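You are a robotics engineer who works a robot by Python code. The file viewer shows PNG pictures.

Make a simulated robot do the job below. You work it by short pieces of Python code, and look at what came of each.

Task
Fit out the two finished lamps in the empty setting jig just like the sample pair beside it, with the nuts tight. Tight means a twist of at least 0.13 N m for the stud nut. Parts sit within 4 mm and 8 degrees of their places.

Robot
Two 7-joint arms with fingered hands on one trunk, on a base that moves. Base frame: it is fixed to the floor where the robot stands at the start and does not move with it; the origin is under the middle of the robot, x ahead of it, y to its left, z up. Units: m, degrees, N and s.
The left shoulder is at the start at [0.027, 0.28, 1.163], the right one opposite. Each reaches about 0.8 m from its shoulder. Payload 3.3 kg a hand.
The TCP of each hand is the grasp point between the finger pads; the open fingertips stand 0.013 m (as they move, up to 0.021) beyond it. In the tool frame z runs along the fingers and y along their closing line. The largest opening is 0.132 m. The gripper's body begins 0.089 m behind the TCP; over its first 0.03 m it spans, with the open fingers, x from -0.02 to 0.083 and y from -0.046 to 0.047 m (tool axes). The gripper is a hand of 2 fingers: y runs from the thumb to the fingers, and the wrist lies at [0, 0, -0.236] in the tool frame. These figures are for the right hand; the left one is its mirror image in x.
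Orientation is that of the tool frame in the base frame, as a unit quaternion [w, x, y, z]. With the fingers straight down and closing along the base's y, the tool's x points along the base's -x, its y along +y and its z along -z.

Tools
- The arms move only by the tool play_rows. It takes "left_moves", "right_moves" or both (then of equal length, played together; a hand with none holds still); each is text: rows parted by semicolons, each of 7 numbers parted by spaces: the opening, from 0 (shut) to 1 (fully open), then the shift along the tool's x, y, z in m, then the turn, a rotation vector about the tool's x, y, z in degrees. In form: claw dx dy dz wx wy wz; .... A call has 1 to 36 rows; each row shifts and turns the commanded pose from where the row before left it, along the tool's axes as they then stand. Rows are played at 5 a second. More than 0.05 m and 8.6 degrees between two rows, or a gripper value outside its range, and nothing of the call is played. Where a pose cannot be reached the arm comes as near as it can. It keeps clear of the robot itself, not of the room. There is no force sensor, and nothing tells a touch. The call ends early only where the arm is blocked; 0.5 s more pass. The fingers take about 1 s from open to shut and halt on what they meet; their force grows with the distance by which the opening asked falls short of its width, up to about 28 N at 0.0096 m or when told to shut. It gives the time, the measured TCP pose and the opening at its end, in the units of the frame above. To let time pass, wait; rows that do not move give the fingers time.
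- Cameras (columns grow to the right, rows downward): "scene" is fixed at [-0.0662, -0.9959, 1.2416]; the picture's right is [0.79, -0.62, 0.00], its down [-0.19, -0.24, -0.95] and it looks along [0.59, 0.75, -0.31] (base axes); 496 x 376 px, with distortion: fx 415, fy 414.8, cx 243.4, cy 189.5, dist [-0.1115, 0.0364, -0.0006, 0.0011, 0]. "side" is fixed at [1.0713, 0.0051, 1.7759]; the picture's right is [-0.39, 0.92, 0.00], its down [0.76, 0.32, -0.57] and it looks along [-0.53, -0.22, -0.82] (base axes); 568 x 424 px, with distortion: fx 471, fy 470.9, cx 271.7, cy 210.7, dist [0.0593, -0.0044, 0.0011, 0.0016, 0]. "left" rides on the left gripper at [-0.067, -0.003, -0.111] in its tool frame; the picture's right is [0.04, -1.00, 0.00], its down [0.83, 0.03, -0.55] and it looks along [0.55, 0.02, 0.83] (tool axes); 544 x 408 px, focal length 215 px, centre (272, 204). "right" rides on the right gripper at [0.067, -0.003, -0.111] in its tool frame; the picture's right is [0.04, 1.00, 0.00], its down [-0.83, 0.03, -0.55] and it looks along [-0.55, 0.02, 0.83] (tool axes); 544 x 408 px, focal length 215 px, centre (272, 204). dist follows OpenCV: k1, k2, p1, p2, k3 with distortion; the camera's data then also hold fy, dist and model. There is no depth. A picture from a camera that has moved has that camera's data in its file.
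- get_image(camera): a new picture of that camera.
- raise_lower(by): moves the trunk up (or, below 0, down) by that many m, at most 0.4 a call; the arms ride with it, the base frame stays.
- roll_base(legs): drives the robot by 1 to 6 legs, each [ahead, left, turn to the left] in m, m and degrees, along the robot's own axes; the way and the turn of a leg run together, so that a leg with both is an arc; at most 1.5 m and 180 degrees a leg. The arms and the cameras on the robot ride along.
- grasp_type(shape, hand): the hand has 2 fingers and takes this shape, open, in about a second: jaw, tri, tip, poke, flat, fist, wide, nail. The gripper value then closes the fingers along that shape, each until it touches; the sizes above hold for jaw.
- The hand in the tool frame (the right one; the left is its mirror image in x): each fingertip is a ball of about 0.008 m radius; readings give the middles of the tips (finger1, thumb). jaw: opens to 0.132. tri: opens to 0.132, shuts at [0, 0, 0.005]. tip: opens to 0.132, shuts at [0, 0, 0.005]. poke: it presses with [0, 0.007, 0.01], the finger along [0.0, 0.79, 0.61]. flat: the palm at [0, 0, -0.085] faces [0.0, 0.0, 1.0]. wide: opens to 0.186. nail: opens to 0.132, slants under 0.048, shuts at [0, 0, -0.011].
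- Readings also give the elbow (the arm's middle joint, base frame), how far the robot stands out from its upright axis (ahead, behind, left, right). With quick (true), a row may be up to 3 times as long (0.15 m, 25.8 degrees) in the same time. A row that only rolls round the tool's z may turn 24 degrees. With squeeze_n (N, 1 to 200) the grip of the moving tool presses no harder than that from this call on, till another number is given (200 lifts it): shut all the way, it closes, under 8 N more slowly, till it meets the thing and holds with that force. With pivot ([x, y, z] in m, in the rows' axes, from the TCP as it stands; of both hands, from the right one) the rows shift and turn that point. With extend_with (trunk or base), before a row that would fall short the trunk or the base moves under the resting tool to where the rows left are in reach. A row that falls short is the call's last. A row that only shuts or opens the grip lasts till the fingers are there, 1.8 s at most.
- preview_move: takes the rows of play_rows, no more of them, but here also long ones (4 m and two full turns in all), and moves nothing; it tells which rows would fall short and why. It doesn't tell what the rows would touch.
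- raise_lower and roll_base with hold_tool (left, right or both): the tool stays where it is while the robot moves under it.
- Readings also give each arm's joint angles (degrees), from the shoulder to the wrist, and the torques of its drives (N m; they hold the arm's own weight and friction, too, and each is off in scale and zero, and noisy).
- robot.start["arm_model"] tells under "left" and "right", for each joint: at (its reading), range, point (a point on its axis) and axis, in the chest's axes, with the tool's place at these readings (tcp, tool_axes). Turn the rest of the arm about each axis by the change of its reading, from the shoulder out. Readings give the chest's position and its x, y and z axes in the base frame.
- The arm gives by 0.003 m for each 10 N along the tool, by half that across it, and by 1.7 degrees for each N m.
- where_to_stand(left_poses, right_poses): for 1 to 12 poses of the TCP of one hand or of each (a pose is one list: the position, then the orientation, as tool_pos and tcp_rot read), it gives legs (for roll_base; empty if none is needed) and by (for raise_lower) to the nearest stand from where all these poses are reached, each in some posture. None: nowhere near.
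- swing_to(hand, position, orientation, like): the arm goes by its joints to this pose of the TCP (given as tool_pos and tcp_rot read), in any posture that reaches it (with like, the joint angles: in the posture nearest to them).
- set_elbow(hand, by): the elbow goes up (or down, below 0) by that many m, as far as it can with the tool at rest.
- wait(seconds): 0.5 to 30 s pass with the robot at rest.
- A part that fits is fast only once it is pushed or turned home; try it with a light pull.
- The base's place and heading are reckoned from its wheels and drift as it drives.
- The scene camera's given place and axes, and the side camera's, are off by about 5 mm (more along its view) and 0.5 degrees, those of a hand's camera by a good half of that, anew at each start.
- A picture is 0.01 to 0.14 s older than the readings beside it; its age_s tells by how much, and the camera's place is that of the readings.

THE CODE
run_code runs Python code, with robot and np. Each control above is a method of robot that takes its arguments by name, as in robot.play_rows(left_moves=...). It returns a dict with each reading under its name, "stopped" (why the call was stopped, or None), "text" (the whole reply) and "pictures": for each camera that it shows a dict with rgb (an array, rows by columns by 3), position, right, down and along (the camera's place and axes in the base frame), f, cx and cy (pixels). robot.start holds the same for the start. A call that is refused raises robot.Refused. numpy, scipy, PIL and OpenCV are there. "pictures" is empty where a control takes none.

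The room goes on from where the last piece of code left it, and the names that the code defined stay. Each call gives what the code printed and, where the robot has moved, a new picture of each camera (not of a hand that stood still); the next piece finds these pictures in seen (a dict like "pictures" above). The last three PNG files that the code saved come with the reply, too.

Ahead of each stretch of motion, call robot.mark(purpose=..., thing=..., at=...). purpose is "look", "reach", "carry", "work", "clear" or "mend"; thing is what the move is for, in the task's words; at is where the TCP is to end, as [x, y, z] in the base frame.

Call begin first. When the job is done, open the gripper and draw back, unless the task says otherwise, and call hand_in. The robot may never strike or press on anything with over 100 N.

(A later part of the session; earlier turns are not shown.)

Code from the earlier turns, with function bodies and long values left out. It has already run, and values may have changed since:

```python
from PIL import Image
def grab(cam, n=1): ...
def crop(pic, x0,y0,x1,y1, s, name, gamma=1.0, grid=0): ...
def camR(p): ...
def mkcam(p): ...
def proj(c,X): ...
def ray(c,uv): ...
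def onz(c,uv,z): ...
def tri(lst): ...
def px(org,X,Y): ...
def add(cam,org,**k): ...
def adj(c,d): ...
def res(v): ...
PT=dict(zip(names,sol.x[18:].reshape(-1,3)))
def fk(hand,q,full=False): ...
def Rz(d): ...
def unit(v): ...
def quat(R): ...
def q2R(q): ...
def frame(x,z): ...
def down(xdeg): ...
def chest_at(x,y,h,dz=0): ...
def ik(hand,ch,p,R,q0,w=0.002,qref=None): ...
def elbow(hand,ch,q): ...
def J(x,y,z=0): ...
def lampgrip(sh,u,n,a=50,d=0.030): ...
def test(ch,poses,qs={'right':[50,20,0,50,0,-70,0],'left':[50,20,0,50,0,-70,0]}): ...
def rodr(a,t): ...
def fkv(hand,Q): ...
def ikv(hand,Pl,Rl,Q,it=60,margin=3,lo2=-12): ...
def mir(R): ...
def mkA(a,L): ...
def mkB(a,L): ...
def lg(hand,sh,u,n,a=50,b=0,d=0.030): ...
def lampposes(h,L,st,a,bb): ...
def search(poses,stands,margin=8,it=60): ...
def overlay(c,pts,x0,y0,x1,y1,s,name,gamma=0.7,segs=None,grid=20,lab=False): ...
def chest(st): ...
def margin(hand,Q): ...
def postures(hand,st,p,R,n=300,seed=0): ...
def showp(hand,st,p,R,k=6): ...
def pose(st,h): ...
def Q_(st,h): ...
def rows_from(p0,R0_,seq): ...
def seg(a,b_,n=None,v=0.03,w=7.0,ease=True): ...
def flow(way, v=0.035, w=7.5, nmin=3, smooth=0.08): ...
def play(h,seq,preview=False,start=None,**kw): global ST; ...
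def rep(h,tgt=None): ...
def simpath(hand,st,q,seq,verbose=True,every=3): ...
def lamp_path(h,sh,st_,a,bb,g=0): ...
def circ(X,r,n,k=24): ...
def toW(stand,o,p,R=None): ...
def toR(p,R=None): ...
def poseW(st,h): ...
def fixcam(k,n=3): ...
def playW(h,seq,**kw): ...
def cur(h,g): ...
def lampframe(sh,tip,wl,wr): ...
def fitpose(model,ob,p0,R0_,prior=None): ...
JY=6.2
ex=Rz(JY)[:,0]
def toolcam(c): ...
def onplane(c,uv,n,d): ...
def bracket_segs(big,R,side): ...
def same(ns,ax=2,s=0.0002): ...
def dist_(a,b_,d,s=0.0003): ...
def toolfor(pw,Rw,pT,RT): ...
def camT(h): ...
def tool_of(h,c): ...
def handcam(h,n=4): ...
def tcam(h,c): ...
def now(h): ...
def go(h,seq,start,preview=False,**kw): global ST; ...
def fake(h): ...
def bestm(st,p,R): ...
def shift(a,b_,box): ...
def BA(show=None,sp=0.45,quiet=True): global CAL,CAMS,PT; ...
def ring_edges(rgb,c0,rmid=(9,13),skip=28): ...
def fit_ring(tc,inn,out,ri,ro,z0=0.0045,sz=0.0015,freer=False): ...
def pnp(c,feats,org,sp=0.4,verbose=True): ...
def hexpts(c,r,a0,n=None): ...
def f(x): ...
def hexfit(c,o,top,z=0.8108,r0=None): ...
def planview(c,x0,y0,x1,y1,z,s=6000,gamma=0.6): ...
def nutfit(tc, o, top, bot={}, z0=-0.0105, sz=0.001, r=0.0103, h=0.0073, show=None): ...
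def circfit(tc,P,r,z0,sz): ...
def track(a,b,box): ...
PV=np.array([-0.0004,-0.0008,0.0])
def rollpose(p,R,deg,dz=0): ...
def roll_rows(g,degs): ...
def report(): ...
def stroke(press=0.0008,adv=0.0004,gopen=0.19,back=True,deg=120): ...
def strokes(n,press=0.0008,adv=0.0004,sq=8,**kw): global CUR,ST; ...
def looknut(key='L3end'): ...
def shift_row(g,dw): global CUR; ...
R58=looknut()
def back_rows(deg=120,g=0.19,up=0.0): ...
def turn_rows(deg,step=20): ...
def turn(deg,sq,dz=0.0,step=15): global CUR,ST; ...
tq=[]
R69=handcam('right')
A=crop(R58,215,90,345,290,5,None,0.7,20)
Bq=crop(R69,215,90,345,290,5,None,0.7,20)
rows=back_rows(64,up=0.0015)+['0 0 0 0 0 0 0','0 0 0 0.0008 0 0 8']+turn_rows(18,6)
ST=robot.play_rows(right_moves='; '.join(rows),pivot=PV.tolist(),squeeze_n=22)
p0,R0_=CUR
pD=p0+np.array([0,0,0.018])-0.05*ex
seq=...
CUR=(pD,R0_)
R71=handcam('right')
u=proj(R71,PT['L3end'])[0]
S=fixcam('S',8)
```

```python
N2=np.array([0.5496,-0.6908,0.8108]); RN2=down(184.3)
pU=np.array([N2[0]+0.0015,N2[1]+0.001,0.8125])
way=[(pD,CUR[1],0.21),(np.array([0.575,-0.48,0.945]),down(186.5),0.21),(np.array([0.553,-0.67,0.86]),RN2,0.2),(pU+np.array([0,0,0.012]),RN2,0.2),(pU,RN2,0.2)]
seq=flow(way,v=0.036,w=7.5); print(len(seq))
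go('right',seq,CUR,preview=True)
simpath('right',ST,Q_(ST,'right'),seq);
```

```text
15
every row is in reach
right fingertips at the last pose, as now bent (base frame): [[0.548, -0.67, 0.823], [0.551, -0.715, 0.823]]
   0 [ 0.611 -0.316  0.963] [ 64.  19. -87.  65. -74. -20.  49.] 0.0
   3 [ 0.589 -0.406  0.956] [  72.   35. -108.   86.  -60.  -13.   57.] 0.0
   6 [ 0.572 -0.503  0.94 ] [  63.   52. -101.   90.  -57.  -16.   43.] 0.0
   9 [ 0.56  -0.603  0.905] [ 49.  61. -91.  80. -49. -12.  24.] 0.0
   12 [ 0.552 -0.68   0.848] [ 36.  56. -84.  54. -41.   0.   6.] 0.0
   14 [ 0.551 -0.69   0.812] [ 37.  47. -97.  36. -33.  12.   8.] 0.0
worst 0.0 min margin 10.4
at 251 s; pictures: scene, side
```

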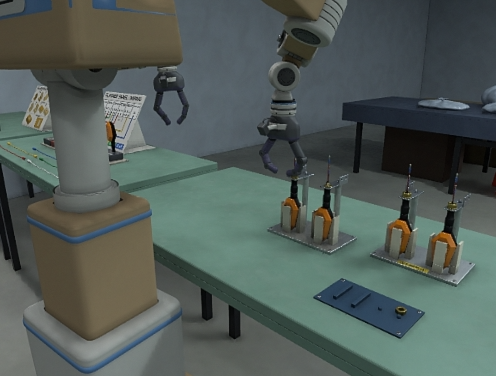

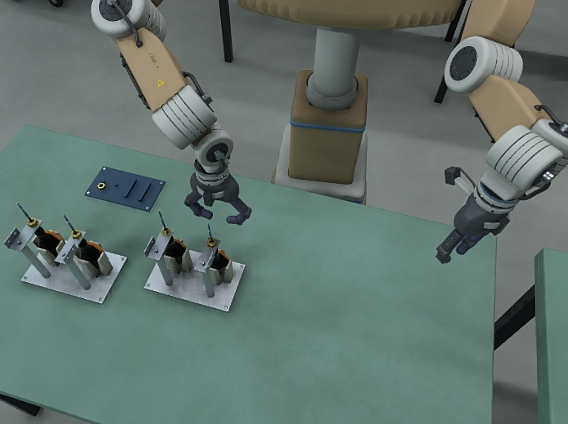

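```python
robot.mark(purpose='reach',thing='stud nut',at=toR(pU).tolist())
go('right',seq,CUR); CUR=(pU,RN2); print(ST['chest position'],ST['right_fingertips'])
R72=handcam('right')
overlay(R72,{},215,150,325,240,9,'a.png',0.7,segs=[hexpts(N2,0.0100,4.3)],grid=10);
```

```text
t 255.2 stopped None pos [ 0.5484 -0.6893  0.8121] w 0.0277 q [ 36.  49. -94.  40. -34.   9.   7.] tq [7.9, 7.93, 1.33, -1.61, -0.05, 0.01, 0.01] err mm [-2.7  0.5 -0.4] deg [-0.22 -0.07  0.11]
[0.1696, -0.2181, 1.452] [[-0.0001, 0.0209, -0.0109], [-0.0002, -0.0222, -0.0116]]
at 255 s; pictures: scene, right, side, a.png
```

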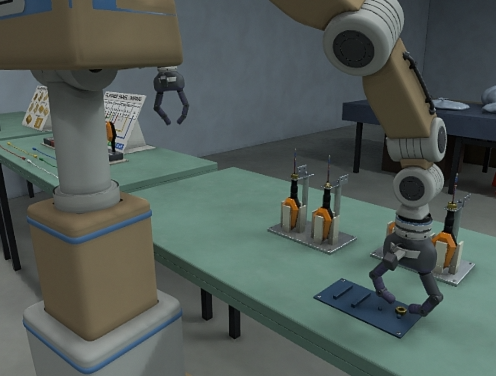

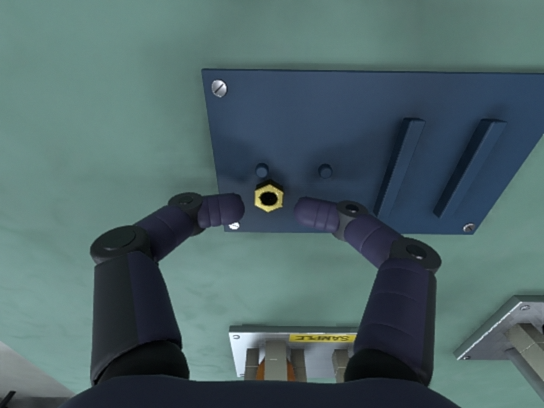

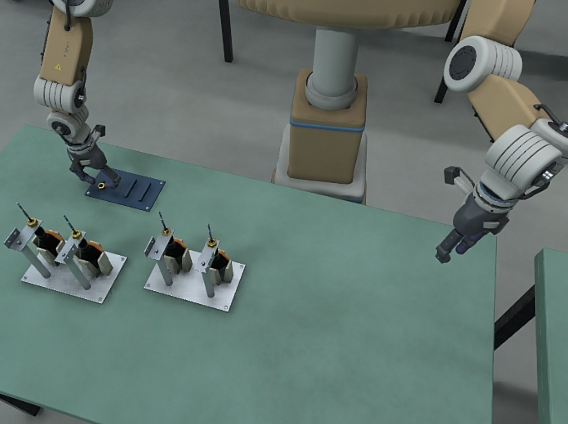

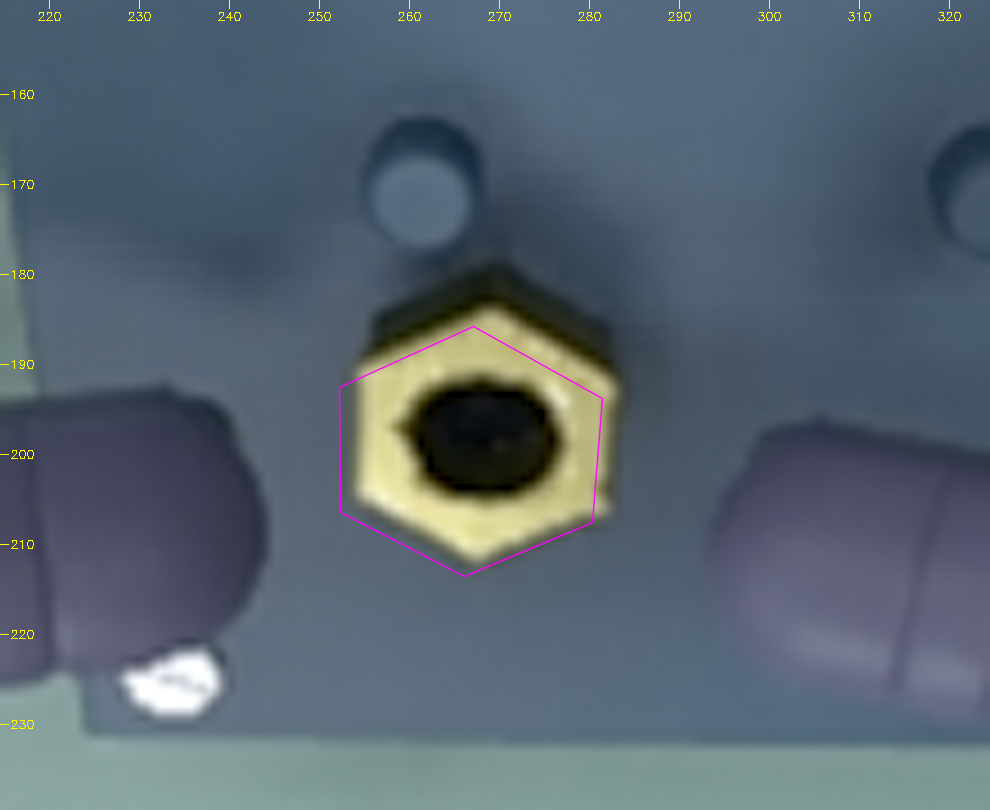

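```python
p,R=R72['tool']
X=onz(R72,(269.0,198.3),0.8108); d=R.T@(X-p); print(X,(d*1000).round(1))
pV=pU+RN2@np.array([d[0]+0.0003,d[1]+0.0005,0]); pV[2]=0.7988
robot.mark(purpose='reach',thing='stud nut',at=toR(pV).tolist())
go('right',[(pV+np.array([0,0,z]),RN2,g) for z,g in ((0.010,0.2),(0.005,0.19),(0.0012,0.18),(0,0.18))],CUR); CUR=(pV,RN2); print(ST['right_fingertips'])
R73=handcam('right')
crop(R73,225,175,315,245,11,'a.png',0.7,10);
```

```text
[ 0.5478 -0.6898  0.8108] [ 0.7 -0.5  1.3]
t 256.5 stopped None pos [ 0.5485 -0.6886  0.8005] w 0.0246 q [ 35.  44. -96.  30. -32.  14.   6.] tq [7.28, 7.2, 1.0, -1.31, 0.28, -0.22, 0.04] err mm [-1.6  1.2  1.7] deg [-0.11 -0.06  0.03]
[[-0.0006, 0.0191, -0.012], [0.0, -0.0203, -0.0117]]
at 256 s; pictures: scene, right, side, a.png
```

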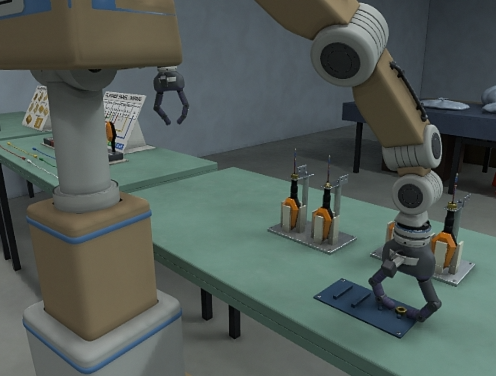

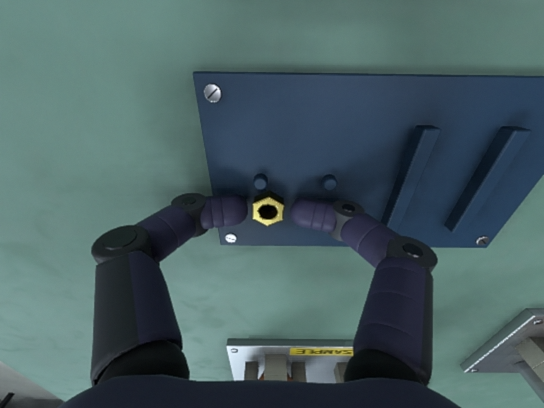

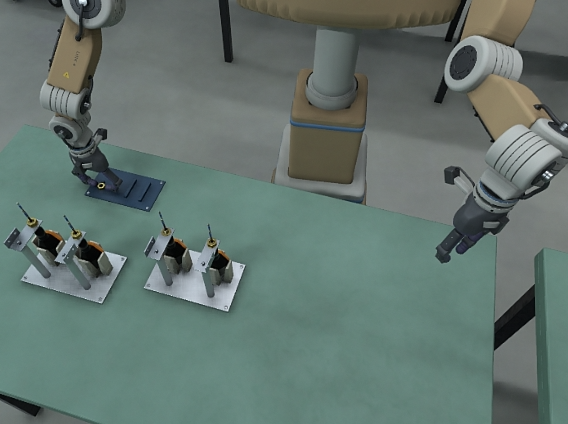

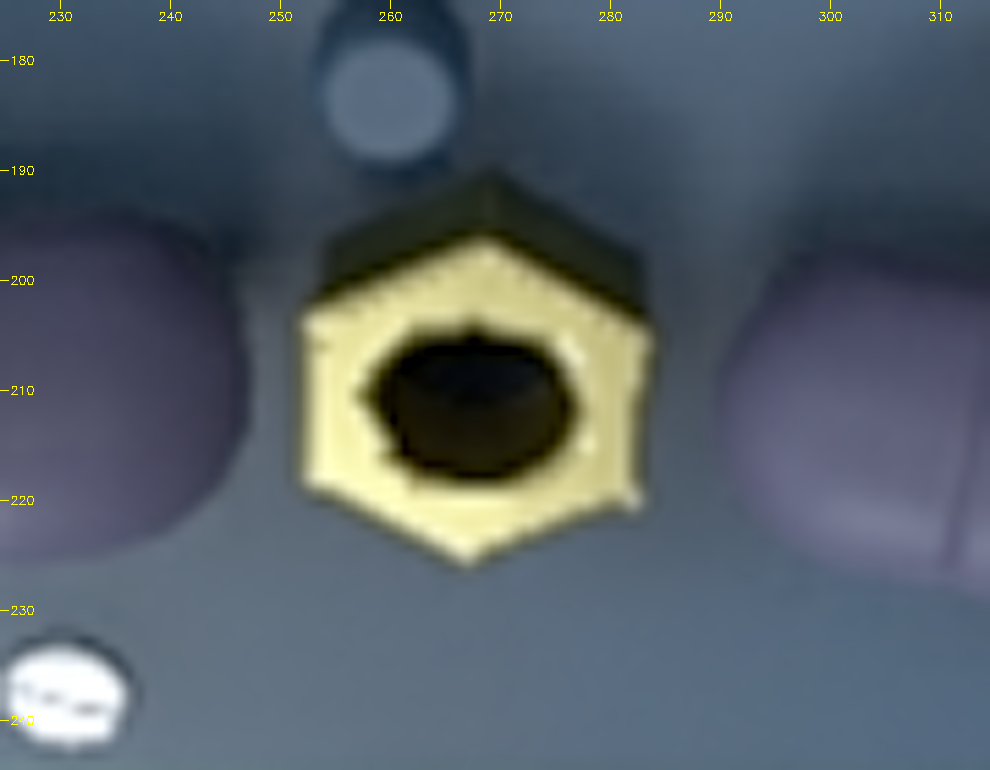

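```python
ST=robot.play_rows(right_moves='0 0 0 0 0 0 0',squeeze_n=5); report(); print(ST['right_fingertips'])
pW=pV+np.array([0,0,0.014])
robot.mark(purpose='carry',thing='stud nut',at=toR(pW).tolist())
if 0.0125<ST['right_width']<0.019:
    go('right',[(pV+np.array([0,0,z]),RN2,0) for z in (0.002,0.005,0.009,0.014)],CUR); CUR=(pW,RN2); print(ST['right_fingertips'])
R74=handcam('right')
crop(R74,225,175,315,245,11,'a.png',0.7,10);
```

```text
t 257.2 stopped None pos [ 0.549  -0.6891  0.8006] w 0.0161 q [ 35.  44. -96.  30. -32.  14.   6.] tq [6.33, 6.84, 0.88, -0.8, 0.1, -0.03, 0.02] err mm [-1.1  0.8  1.8] deg [-0.16 -0.11  0.01] chest z 1.4519
[[0.0, 0.015, -0.0113], [-0.0002, -0.0148, -0.0119]]
t 258.5 stopped None pos [ 0.5492 -0.6901  0.8135] w 0.0147 q [ 36.  49. -93.  40. -34.   8.   7.] tq [7.98, 8.01, 1.63, -1.34, -0.03, 0.0, 0.01] err mm [-0.9 -0.3  0.7] deg [-0.11 -0.12  0.12]
[[0.0004, 0.0144, -0.0108], [0.0001, -0.0161, -0.0122]]
at 258 s; pictures: scene, right, side, a.png
```

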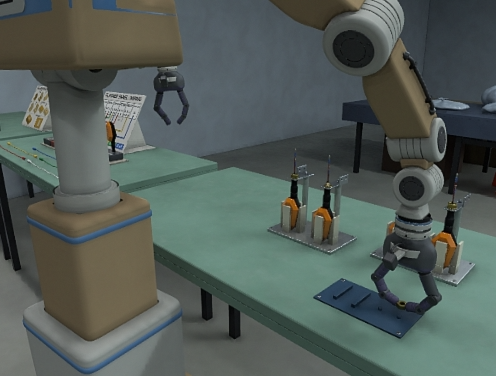

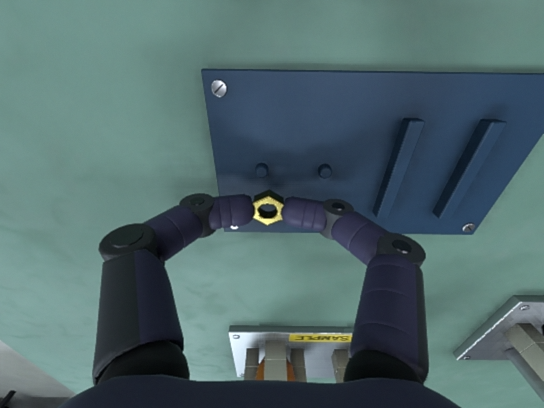

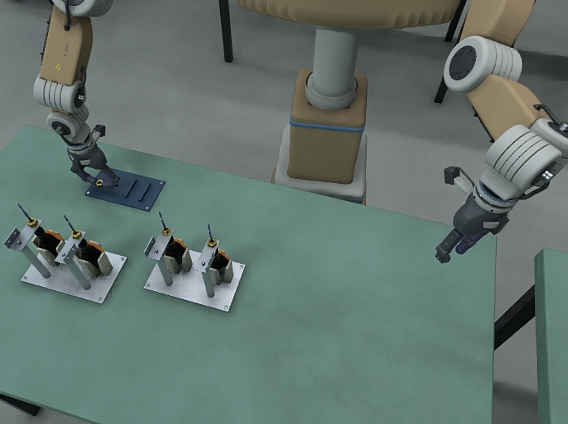

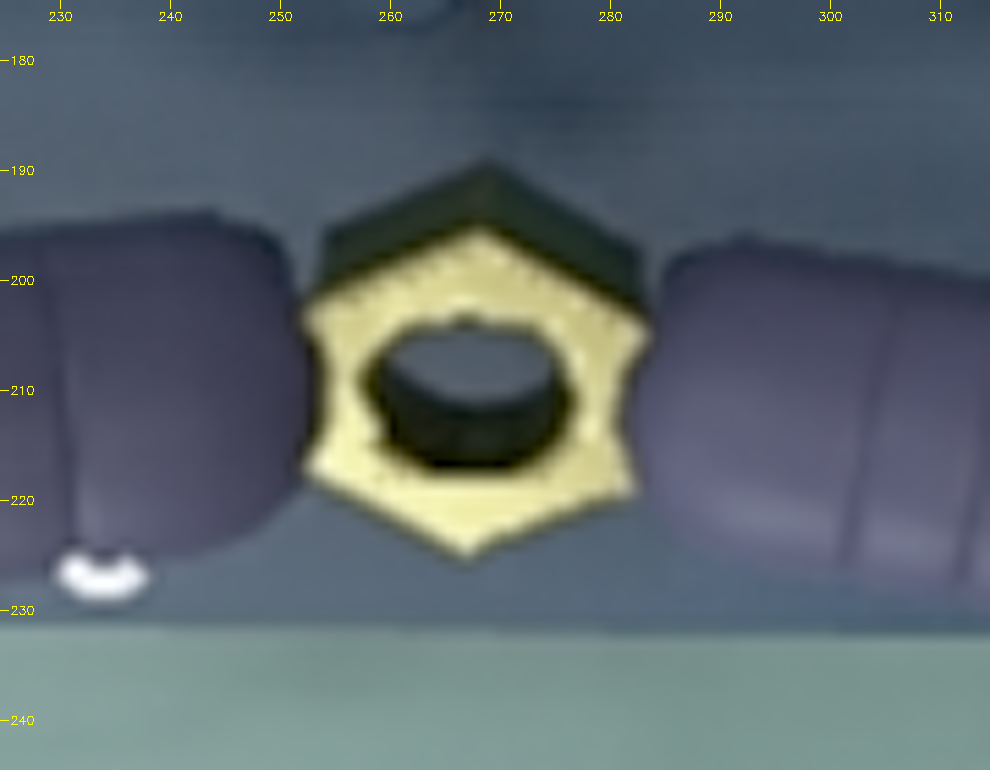

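```python
x,(T,B)=nutfit(tcam('right',R74),(225,175,11),{0:(482,225),1:(652,330),2:(637,495),3:(465,562),4:(305,468),5:(303,315)},{0:(487,155),1:(643,252),5:(322,235)},r=0.0098,h=0.0066)
nT=x[:3]+np.array([0,0,0.0068])
RR0=down(JY+180+36)
pN=PT['R2tip']+np.array([0.0012,0,0.008])-RR0@nT
way=[(pW,RN2,0),(np.array([0.553,-0.665,0.86]),down(189),0),(np.array([0.58,-0.52,0.985]),down(208),0),(np.array([0.625,-0.43,1.032]),down(220),0),(pN+np.array([-0.018,-0.01,0.004]),RR0,0),(pN,RR0,0)]
seq=flow(way,v=0.028,w=7); print(len(seq))
r=robot.preview_move(right_moves=rows_from(pW,RN2,seq))['text']; print(r)
if 'every row is in reach' in r:
    robot.mark(purpose='carry',thing='stud nut',at=toR(pN).tolist())
    go('right',seq,CUR); CUR=(pN,RR0)
    R75=handcam('right')
    overlay(R75,{k:PT[k] for k in ['R2tip','R2end']},225,135,315,235,10,'a.png',0.7,grid=10,lab=True)
    S=fixcam('S',6); u=proj(S,PT['R2tip'])[0]
    p,R=R75['tool']
    overlay(S,{'t':PT['R2tip'],'w':p+R@nT},int(u[0])-25,int(u[1])-25,int(u[0])+25,int(u[1])+35,14,'b.png',0.7);
```

```text
nut top [  0.13  -0.83 -11.5 ] tilt [-2.1 -1.5] yaw 0.3 r 9.93 rms 1.13
17
every row is in reach
right fingertips at the last pose, as now bent (base frame): [[0.663, -0.39, 1.037], [0.683, -0.412, 1.038]]
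t 263.0 stopped None pos [ 0.6717 -0.3966  1.0243] w 0.0142 q [  79.   30. -101.   68.  -71.   -3.   11.] tq [13.92, 0.22, 4.27, 0.11, 0.13, 0.02, -0.02] err mm [-1.7  1.1 -1.6] deg [ 0.25 -0.14 -0.35]
at 263 s; pictures: scene, right, side, a.png, b.png
```

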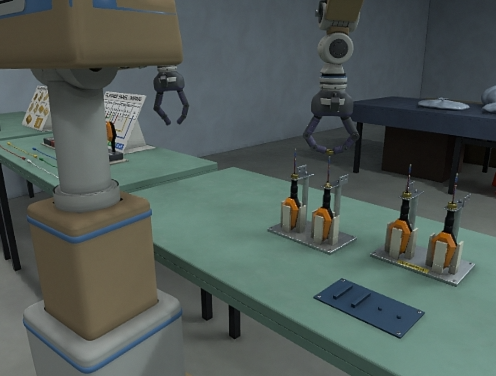

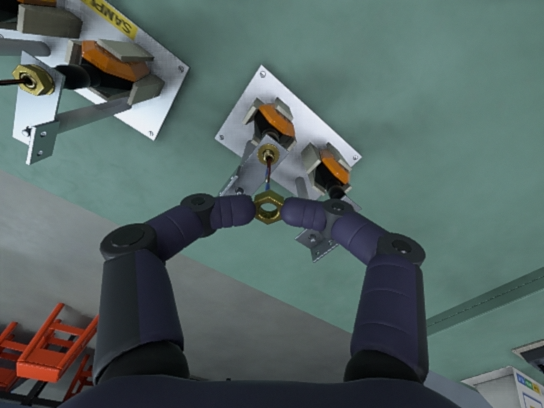

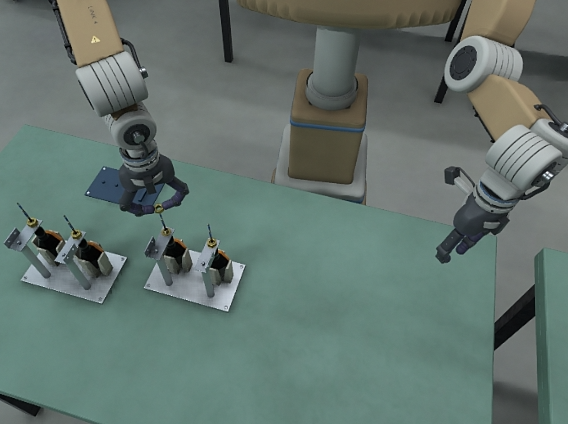

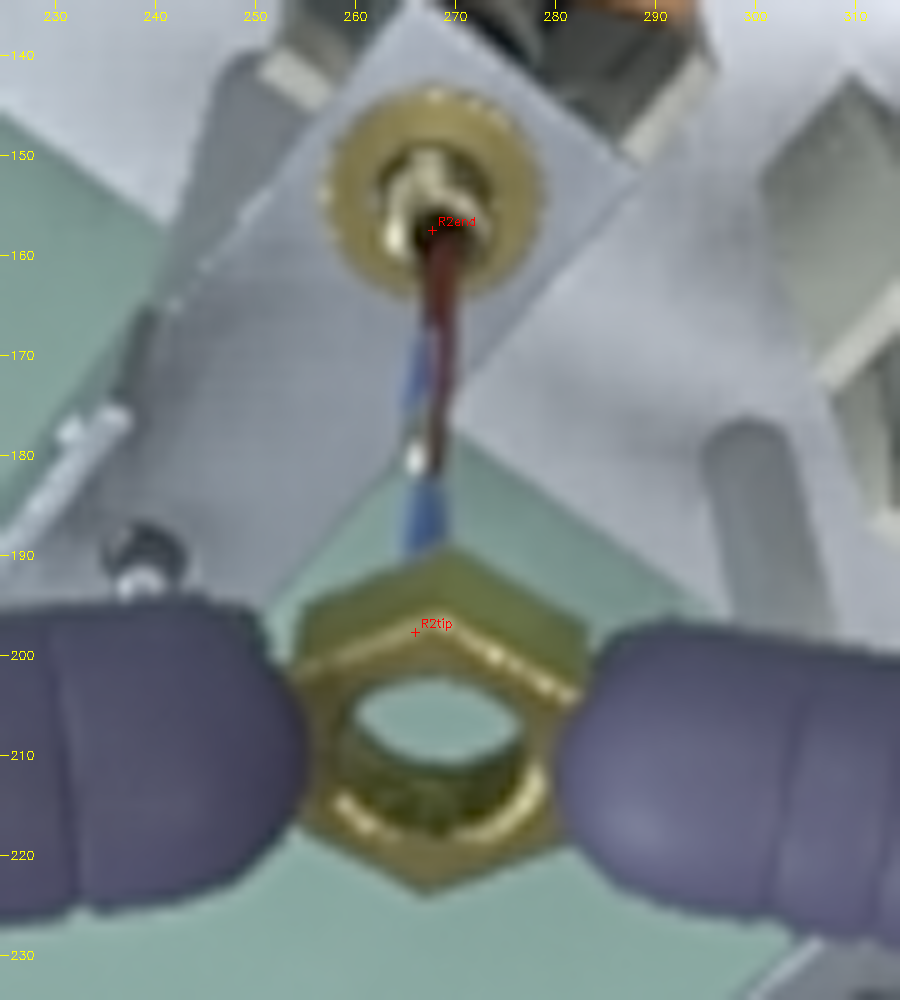

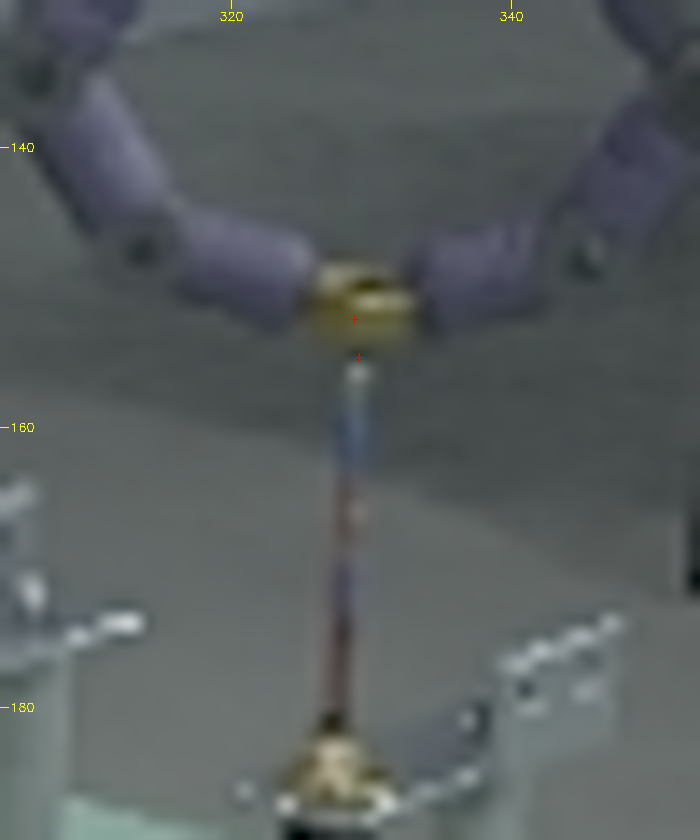

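```python
p,R=R75['tool']; nT=np.array([-0.0003,-0.0008,-0.0036])
X=onz(R75,(268.6,158.0),0.958); d=R.T@(X-p); print(X,(d*1000).round(1))
W=onz(R75,(268.0,154.3),0.9496); print('washer',W,(R.T@(W-p)*1000).round(1))
print('tip',(R.T@(PT['R2tip']-p)*1000).round(1))
dd=d-nT
pO=pN+RR0@np.array([dd[0],dd[1],0]); pO[2]=0.9583
robot.mark(purpose='carry',thing='stud nut',at=toR(pO).tolist())
m=pN+RR0@np.array([dd[0]*0.8,dd[1]*0.8,0.009])
seq=[(pN+RR0@np.array([dd[0]*0.6,dd[1]*0.6,0.003]),RR0,0),(m,RR0,0)]+seg((m,RR0,0),(pO,RR0,0),n=7)
go('right',seq,CUR); CUR=(pO,RR0)
R76=handcam('right')
overlay(R76,{k:PT[k] for k in ['R2end']},235,165,305,235,13,'a.png',0.7,grid=10);
```

```text
[ 0.6724 -0.3981  0.958 ] [ 0.7 -1.7 66.3]
washer [ 0.6728 -0.3986  0.9496] [ 0.9 -2.4 74.7]
tip [ 0.4 -2.   1.7]
t 265.3 stopped None pos [ 0.6697 -0.3991  0.9574] w 0.0142 q [  71.   25. -104.   56.  -62.   -2.    5.] tq [14.37, 1.6, 3.59, 0.11, 0.1, -0.06, 0.06] err mm [-3.6 -0.  -0.9] deg [ 0.28 -0.07 -0.23]
at 265 s; pictures: scene, right, side, a.png
```

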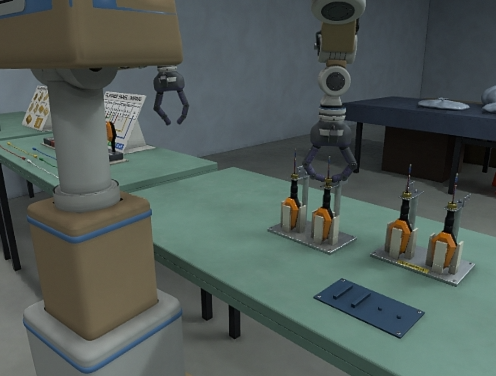

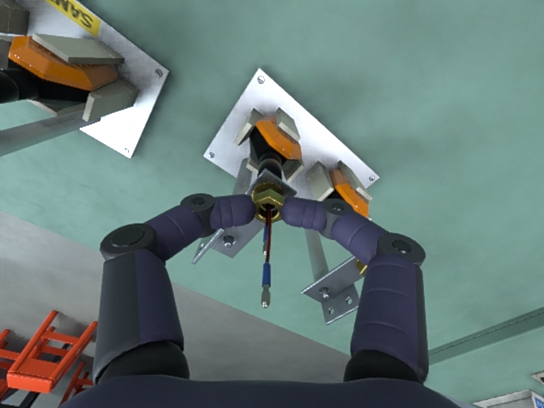

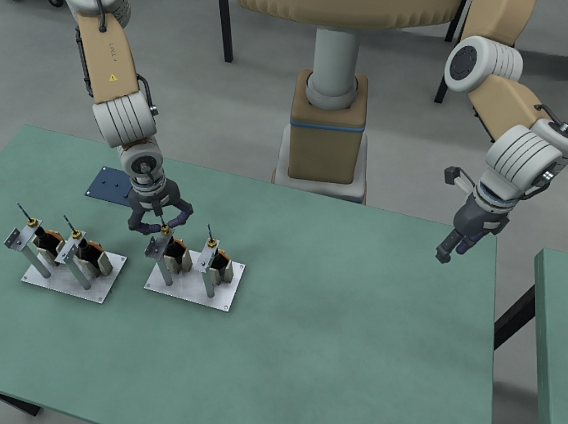

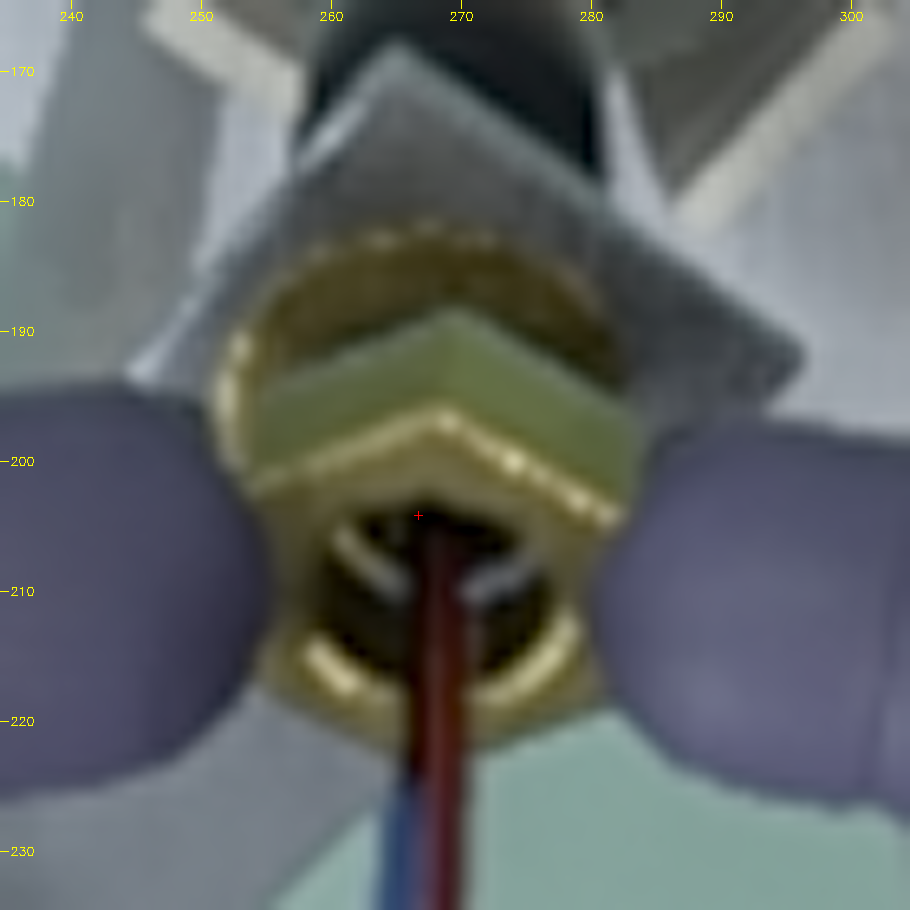

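```python
tc=tcam('right',R76); o=(235,165,13)
P=[px(o,*u) for u in [(212,410),(222,345),(255,290),(315,245),(380,225),(430,220),(490,230),(545,255),(595,300),(622,350)]]
for z0 in (0.0075,0.0087): print(circfit(tc,P,0.01,z0,0.0001))
print(circfit(tc,P,0.01,0.008,0.01))
dxy=RR0@np.array([-0.0018,-0.0002,0])
pP=pO+dxy+np.array([0,0,-0.0012])
robot.mark(purpose='carry',thing='stud nut',at=toR(pP).tolist())
go('right',[(pO+dxy*0.7+np.array([0,0,-0.0003]),RR0,0),(pP,RR0,0)],CUR); CUR=(pP,RR0)
R77=handcam('right')
crop(R77,235,165,305,235,13,'a.png',0.7,10);
```

```text
(array([-1.5353, -1.496 ,  7.4915]), np.float64(1.0393823943253937))
(array([-2.1359, -1.5214,  8.6867]), np.float64(1.4968492365820263))
(array([-0.4259, -1.4484,  5.2811]), np.float64(0.3264876710089293))
t 265.9 stopped None pos [ 0.672  -0.3986  0.9564] w 0.0142 q [  71.   24. -104.   54.  -62.   -2.    4.] tq [14.04, 0.82, 3.23, 0.03, 0.12, -0.01, 0.02] err mm [-2.7 -0.6 -0.7] deg [ 0.27 -0.19 -0.36]
at 266 s; pictures: scene, side, a.png
```

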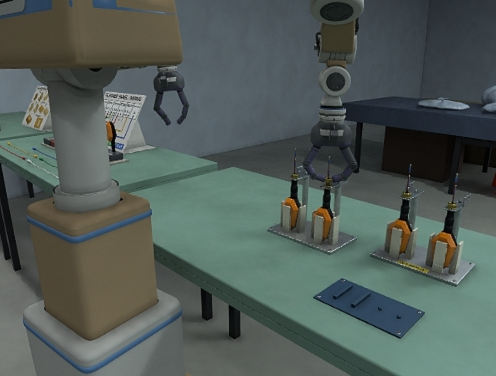

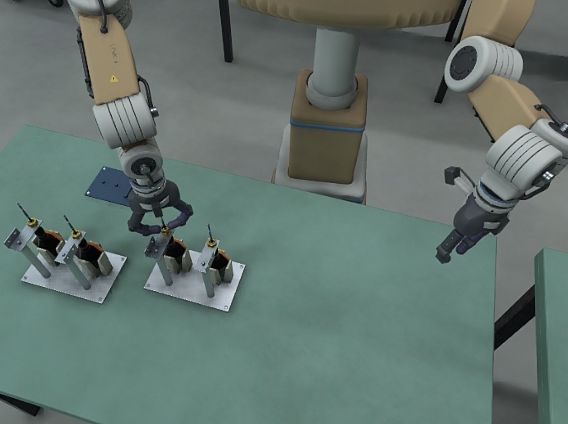

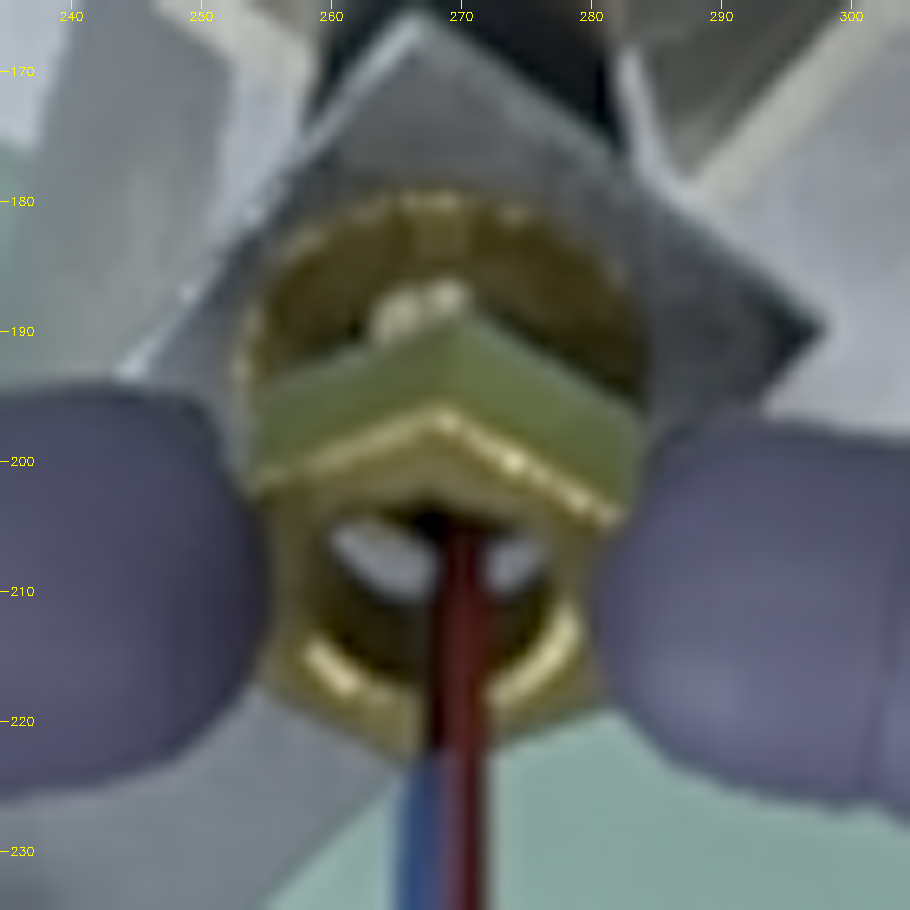

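```python
dxy=RR0@np.array([0.0005,0.0004,0])
pQ=pP+dxy; pQ[2]=0.9522
robot.mark(purpose='carry',thing='stud nut',at=toR(pQ).tolist())
go('right',[(np.r_[pQ[:2],z],RR0,0) for z in (0.9562,0.9548,0.9534,0.9522)],CUR); CUR=(pQ,RR0)
R78=looknut('R2end'); print('nut shift in hand',track(R77,R78,(256,192,280,222)))
```

```text
t 267.0 stopped None pos [ 0.6729 -0.3973  0.9514] w 0.0143 q [  71.   24. -104.   53.  -62.   -2.    4.] tq [14.21, 0.95, 3.27, 0.02, 0.2, 0.04, -0.02] err mm [-1.2  0.7 -0.8] deg [ 0.11 -0.22 -0.28]
nut shift in hand (array([-0.1667,  0.3333]), np.float32(0.7838633))
at 267 s; pictures: scene, right, side, a.png, b.png
```

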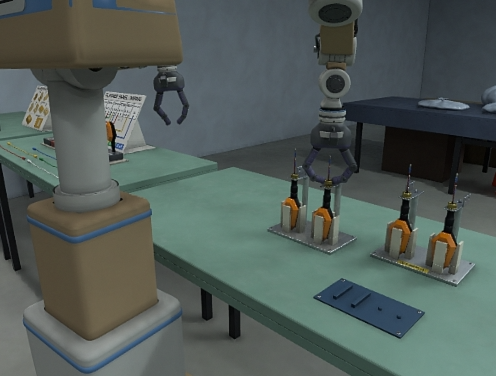

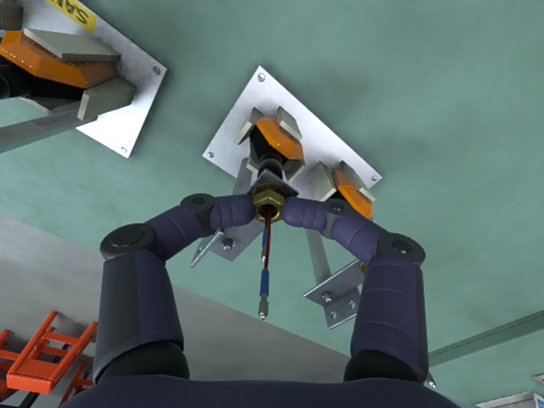

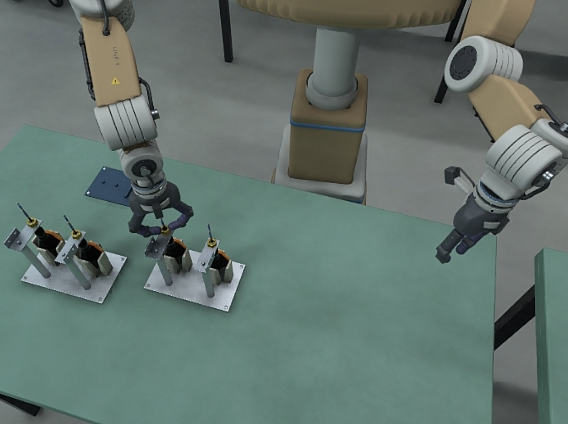

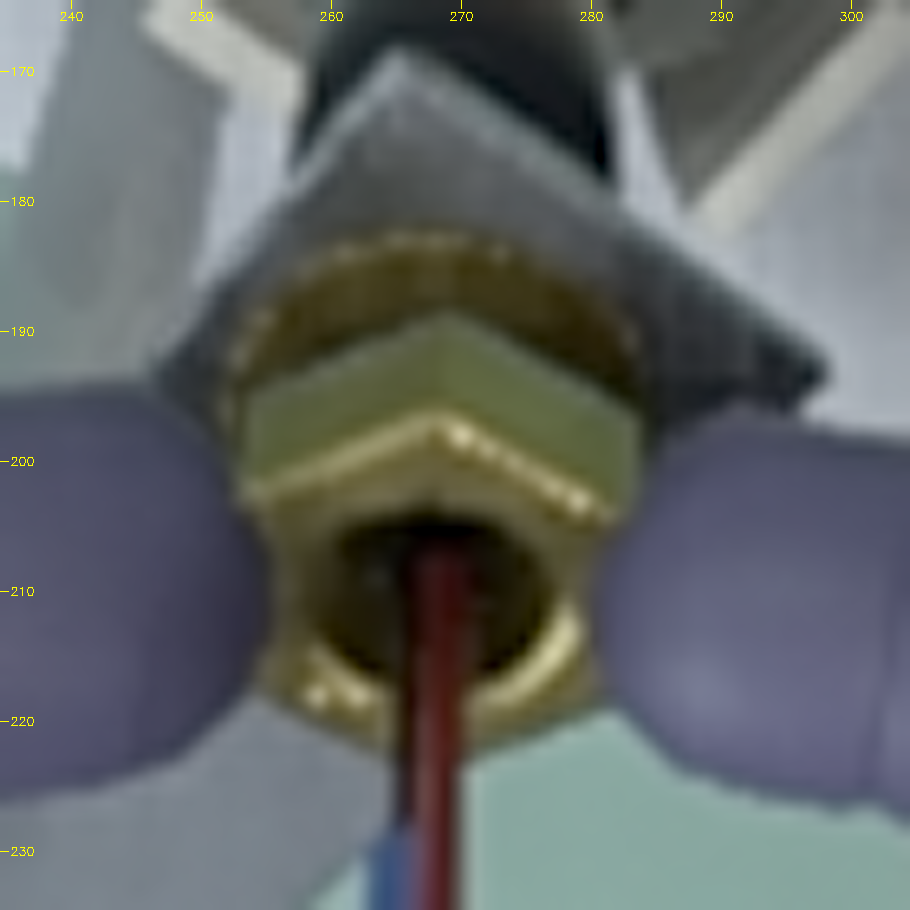

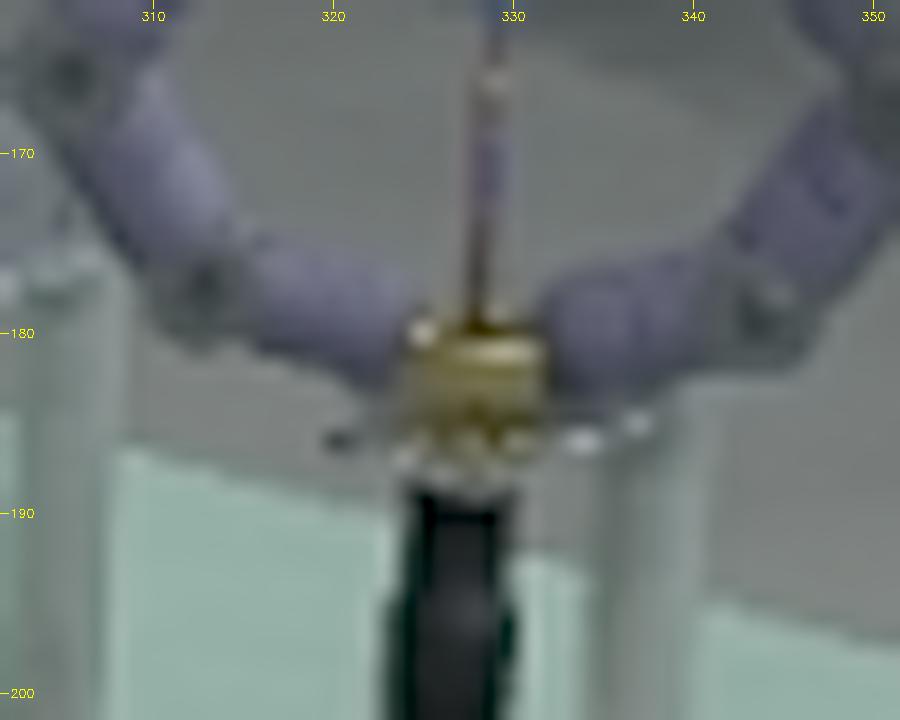

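```python
n=16; wts=np.ones(n); wts[0]=wts[-1]=0.5; T_=np.cumsum(wts)/wts.sum()
seq=[(pQ+np.array([0,0,-0.001]),RR0,0)]+[(*rollpose(pQ,RR0,120*t,0.001+0.0013*t),0) for t in T_]
robot.mark(purpose='work',thing='stud nut',at=toR(seq[-1][0]).tolist())
go('right',seq,CUR,squeeze_n=8); CUR=seq[-1][:2]
R79=looknut('R2end')
```

```text
t 270.7 stopped None pos [ 0.6752 -0.3987  0.9509] w 0.0131 q [ 60.  23. -73.  45. -72. -22. 107.] tq [12.5, 1.34, 2.86, 0.93, -0.04, -0.24, 0.05] err mm [-0.4 -0.9  1. ] deg [-0.19 -0.24 -0.14]
at 271 s; pictures: scene, right, side, a.png, b.png
```

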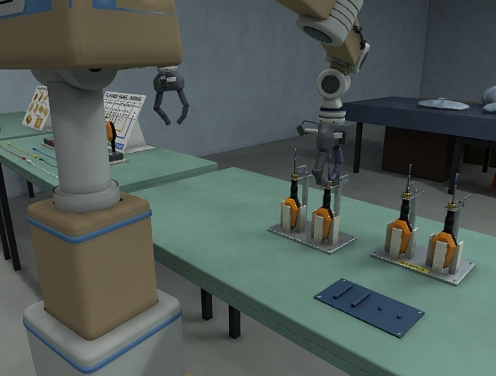

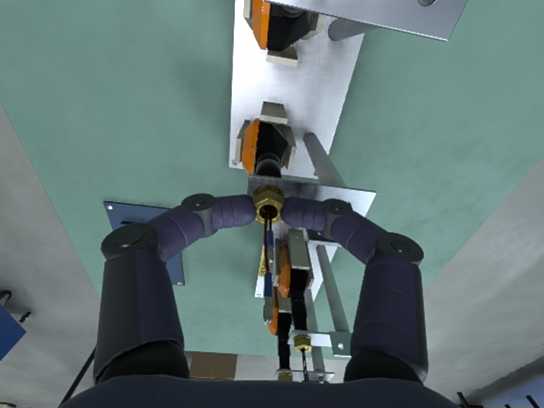

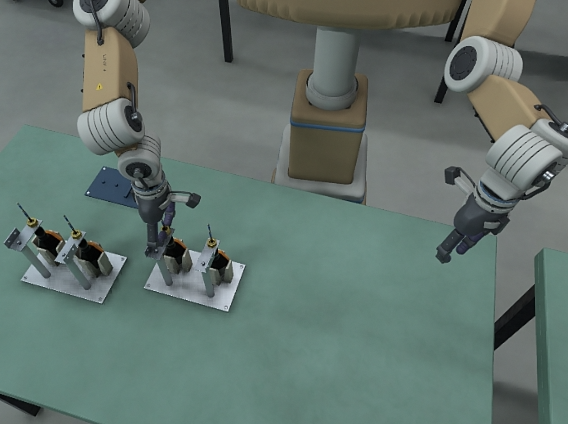

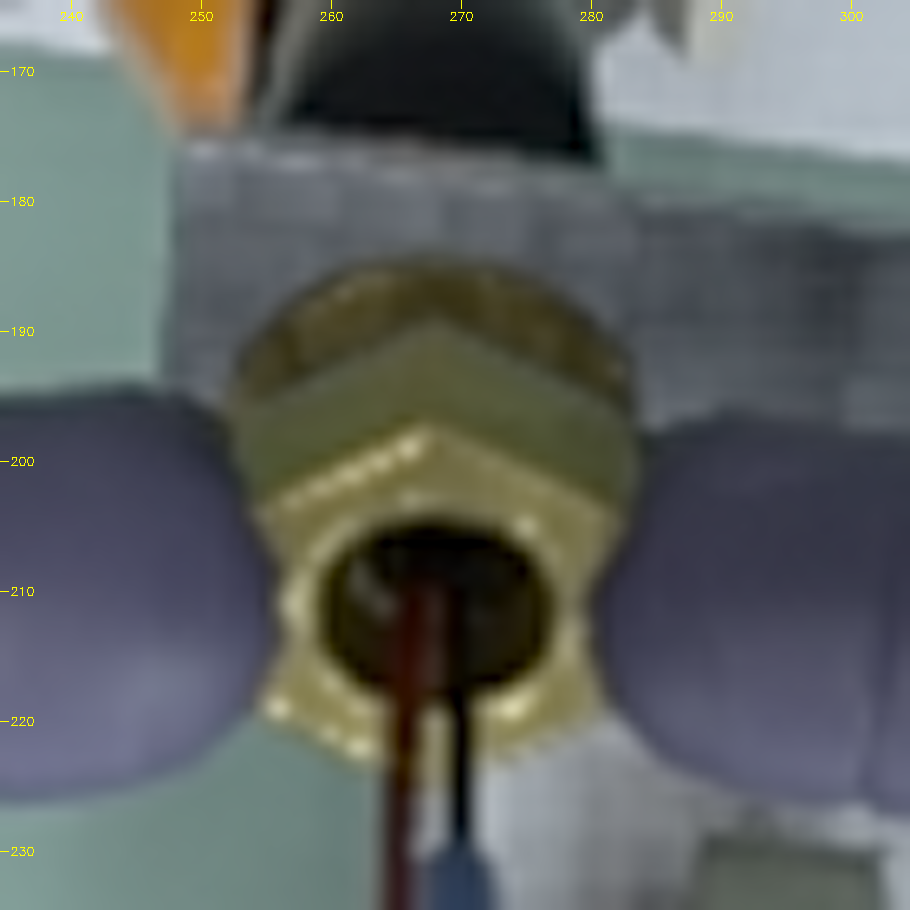

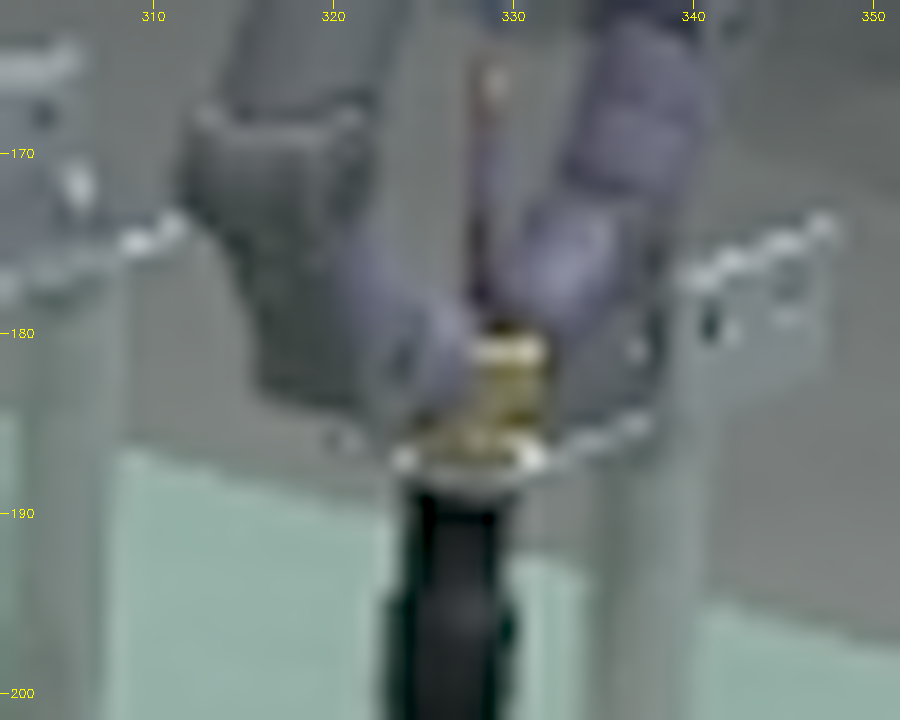

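```python
def bite(adv,g=0.19): return back_rows(120,g)+['0 0 0 0 0 0 0','0 0 0 %.5f 0 0 8'%adv]+['0 0 0 0 0 0 22.4']*5
def bites(advs,sq=8):
    global ST,CUR
    CUR=(CUR[0]+np.array([0,0,-sum(advs)]),CUR[1])
    robot.mark(purpose='work',thing='stud nut',at=toR(CUR[0]).tolist())
    ST=robot.play_rows(right_moves='; '.join(sum([bite(a) for a in advs],[])),pivot=PV.tolist(),squeeze_n=sq); report(); print(CUR[0],ST['right_fingertips'])
bites([0.0005,0.0004])
R80=looknut('R2end')
```

```text
t 280.0 stopped None pos [ 0.6741 -0.3973  0.9482] w 0.0126 q [ 60.  23. -71.  44. -72. -23. 105.] tq [14.11, 1.11, 3.17, 1.6, 0.05, 0.08, 0.05] err mm [-1.5  0.5 -0.8] deg [-0.06  0.11 -0.37] chest z 1.4523
[ 0.6756 -0.3978  0.949 ] [[0.0002, 0.0126, -0.0114], [-0.0003, -0.0152, -0.0121]]
at 280 s; pictures: scene, side, a.png, b.png
```

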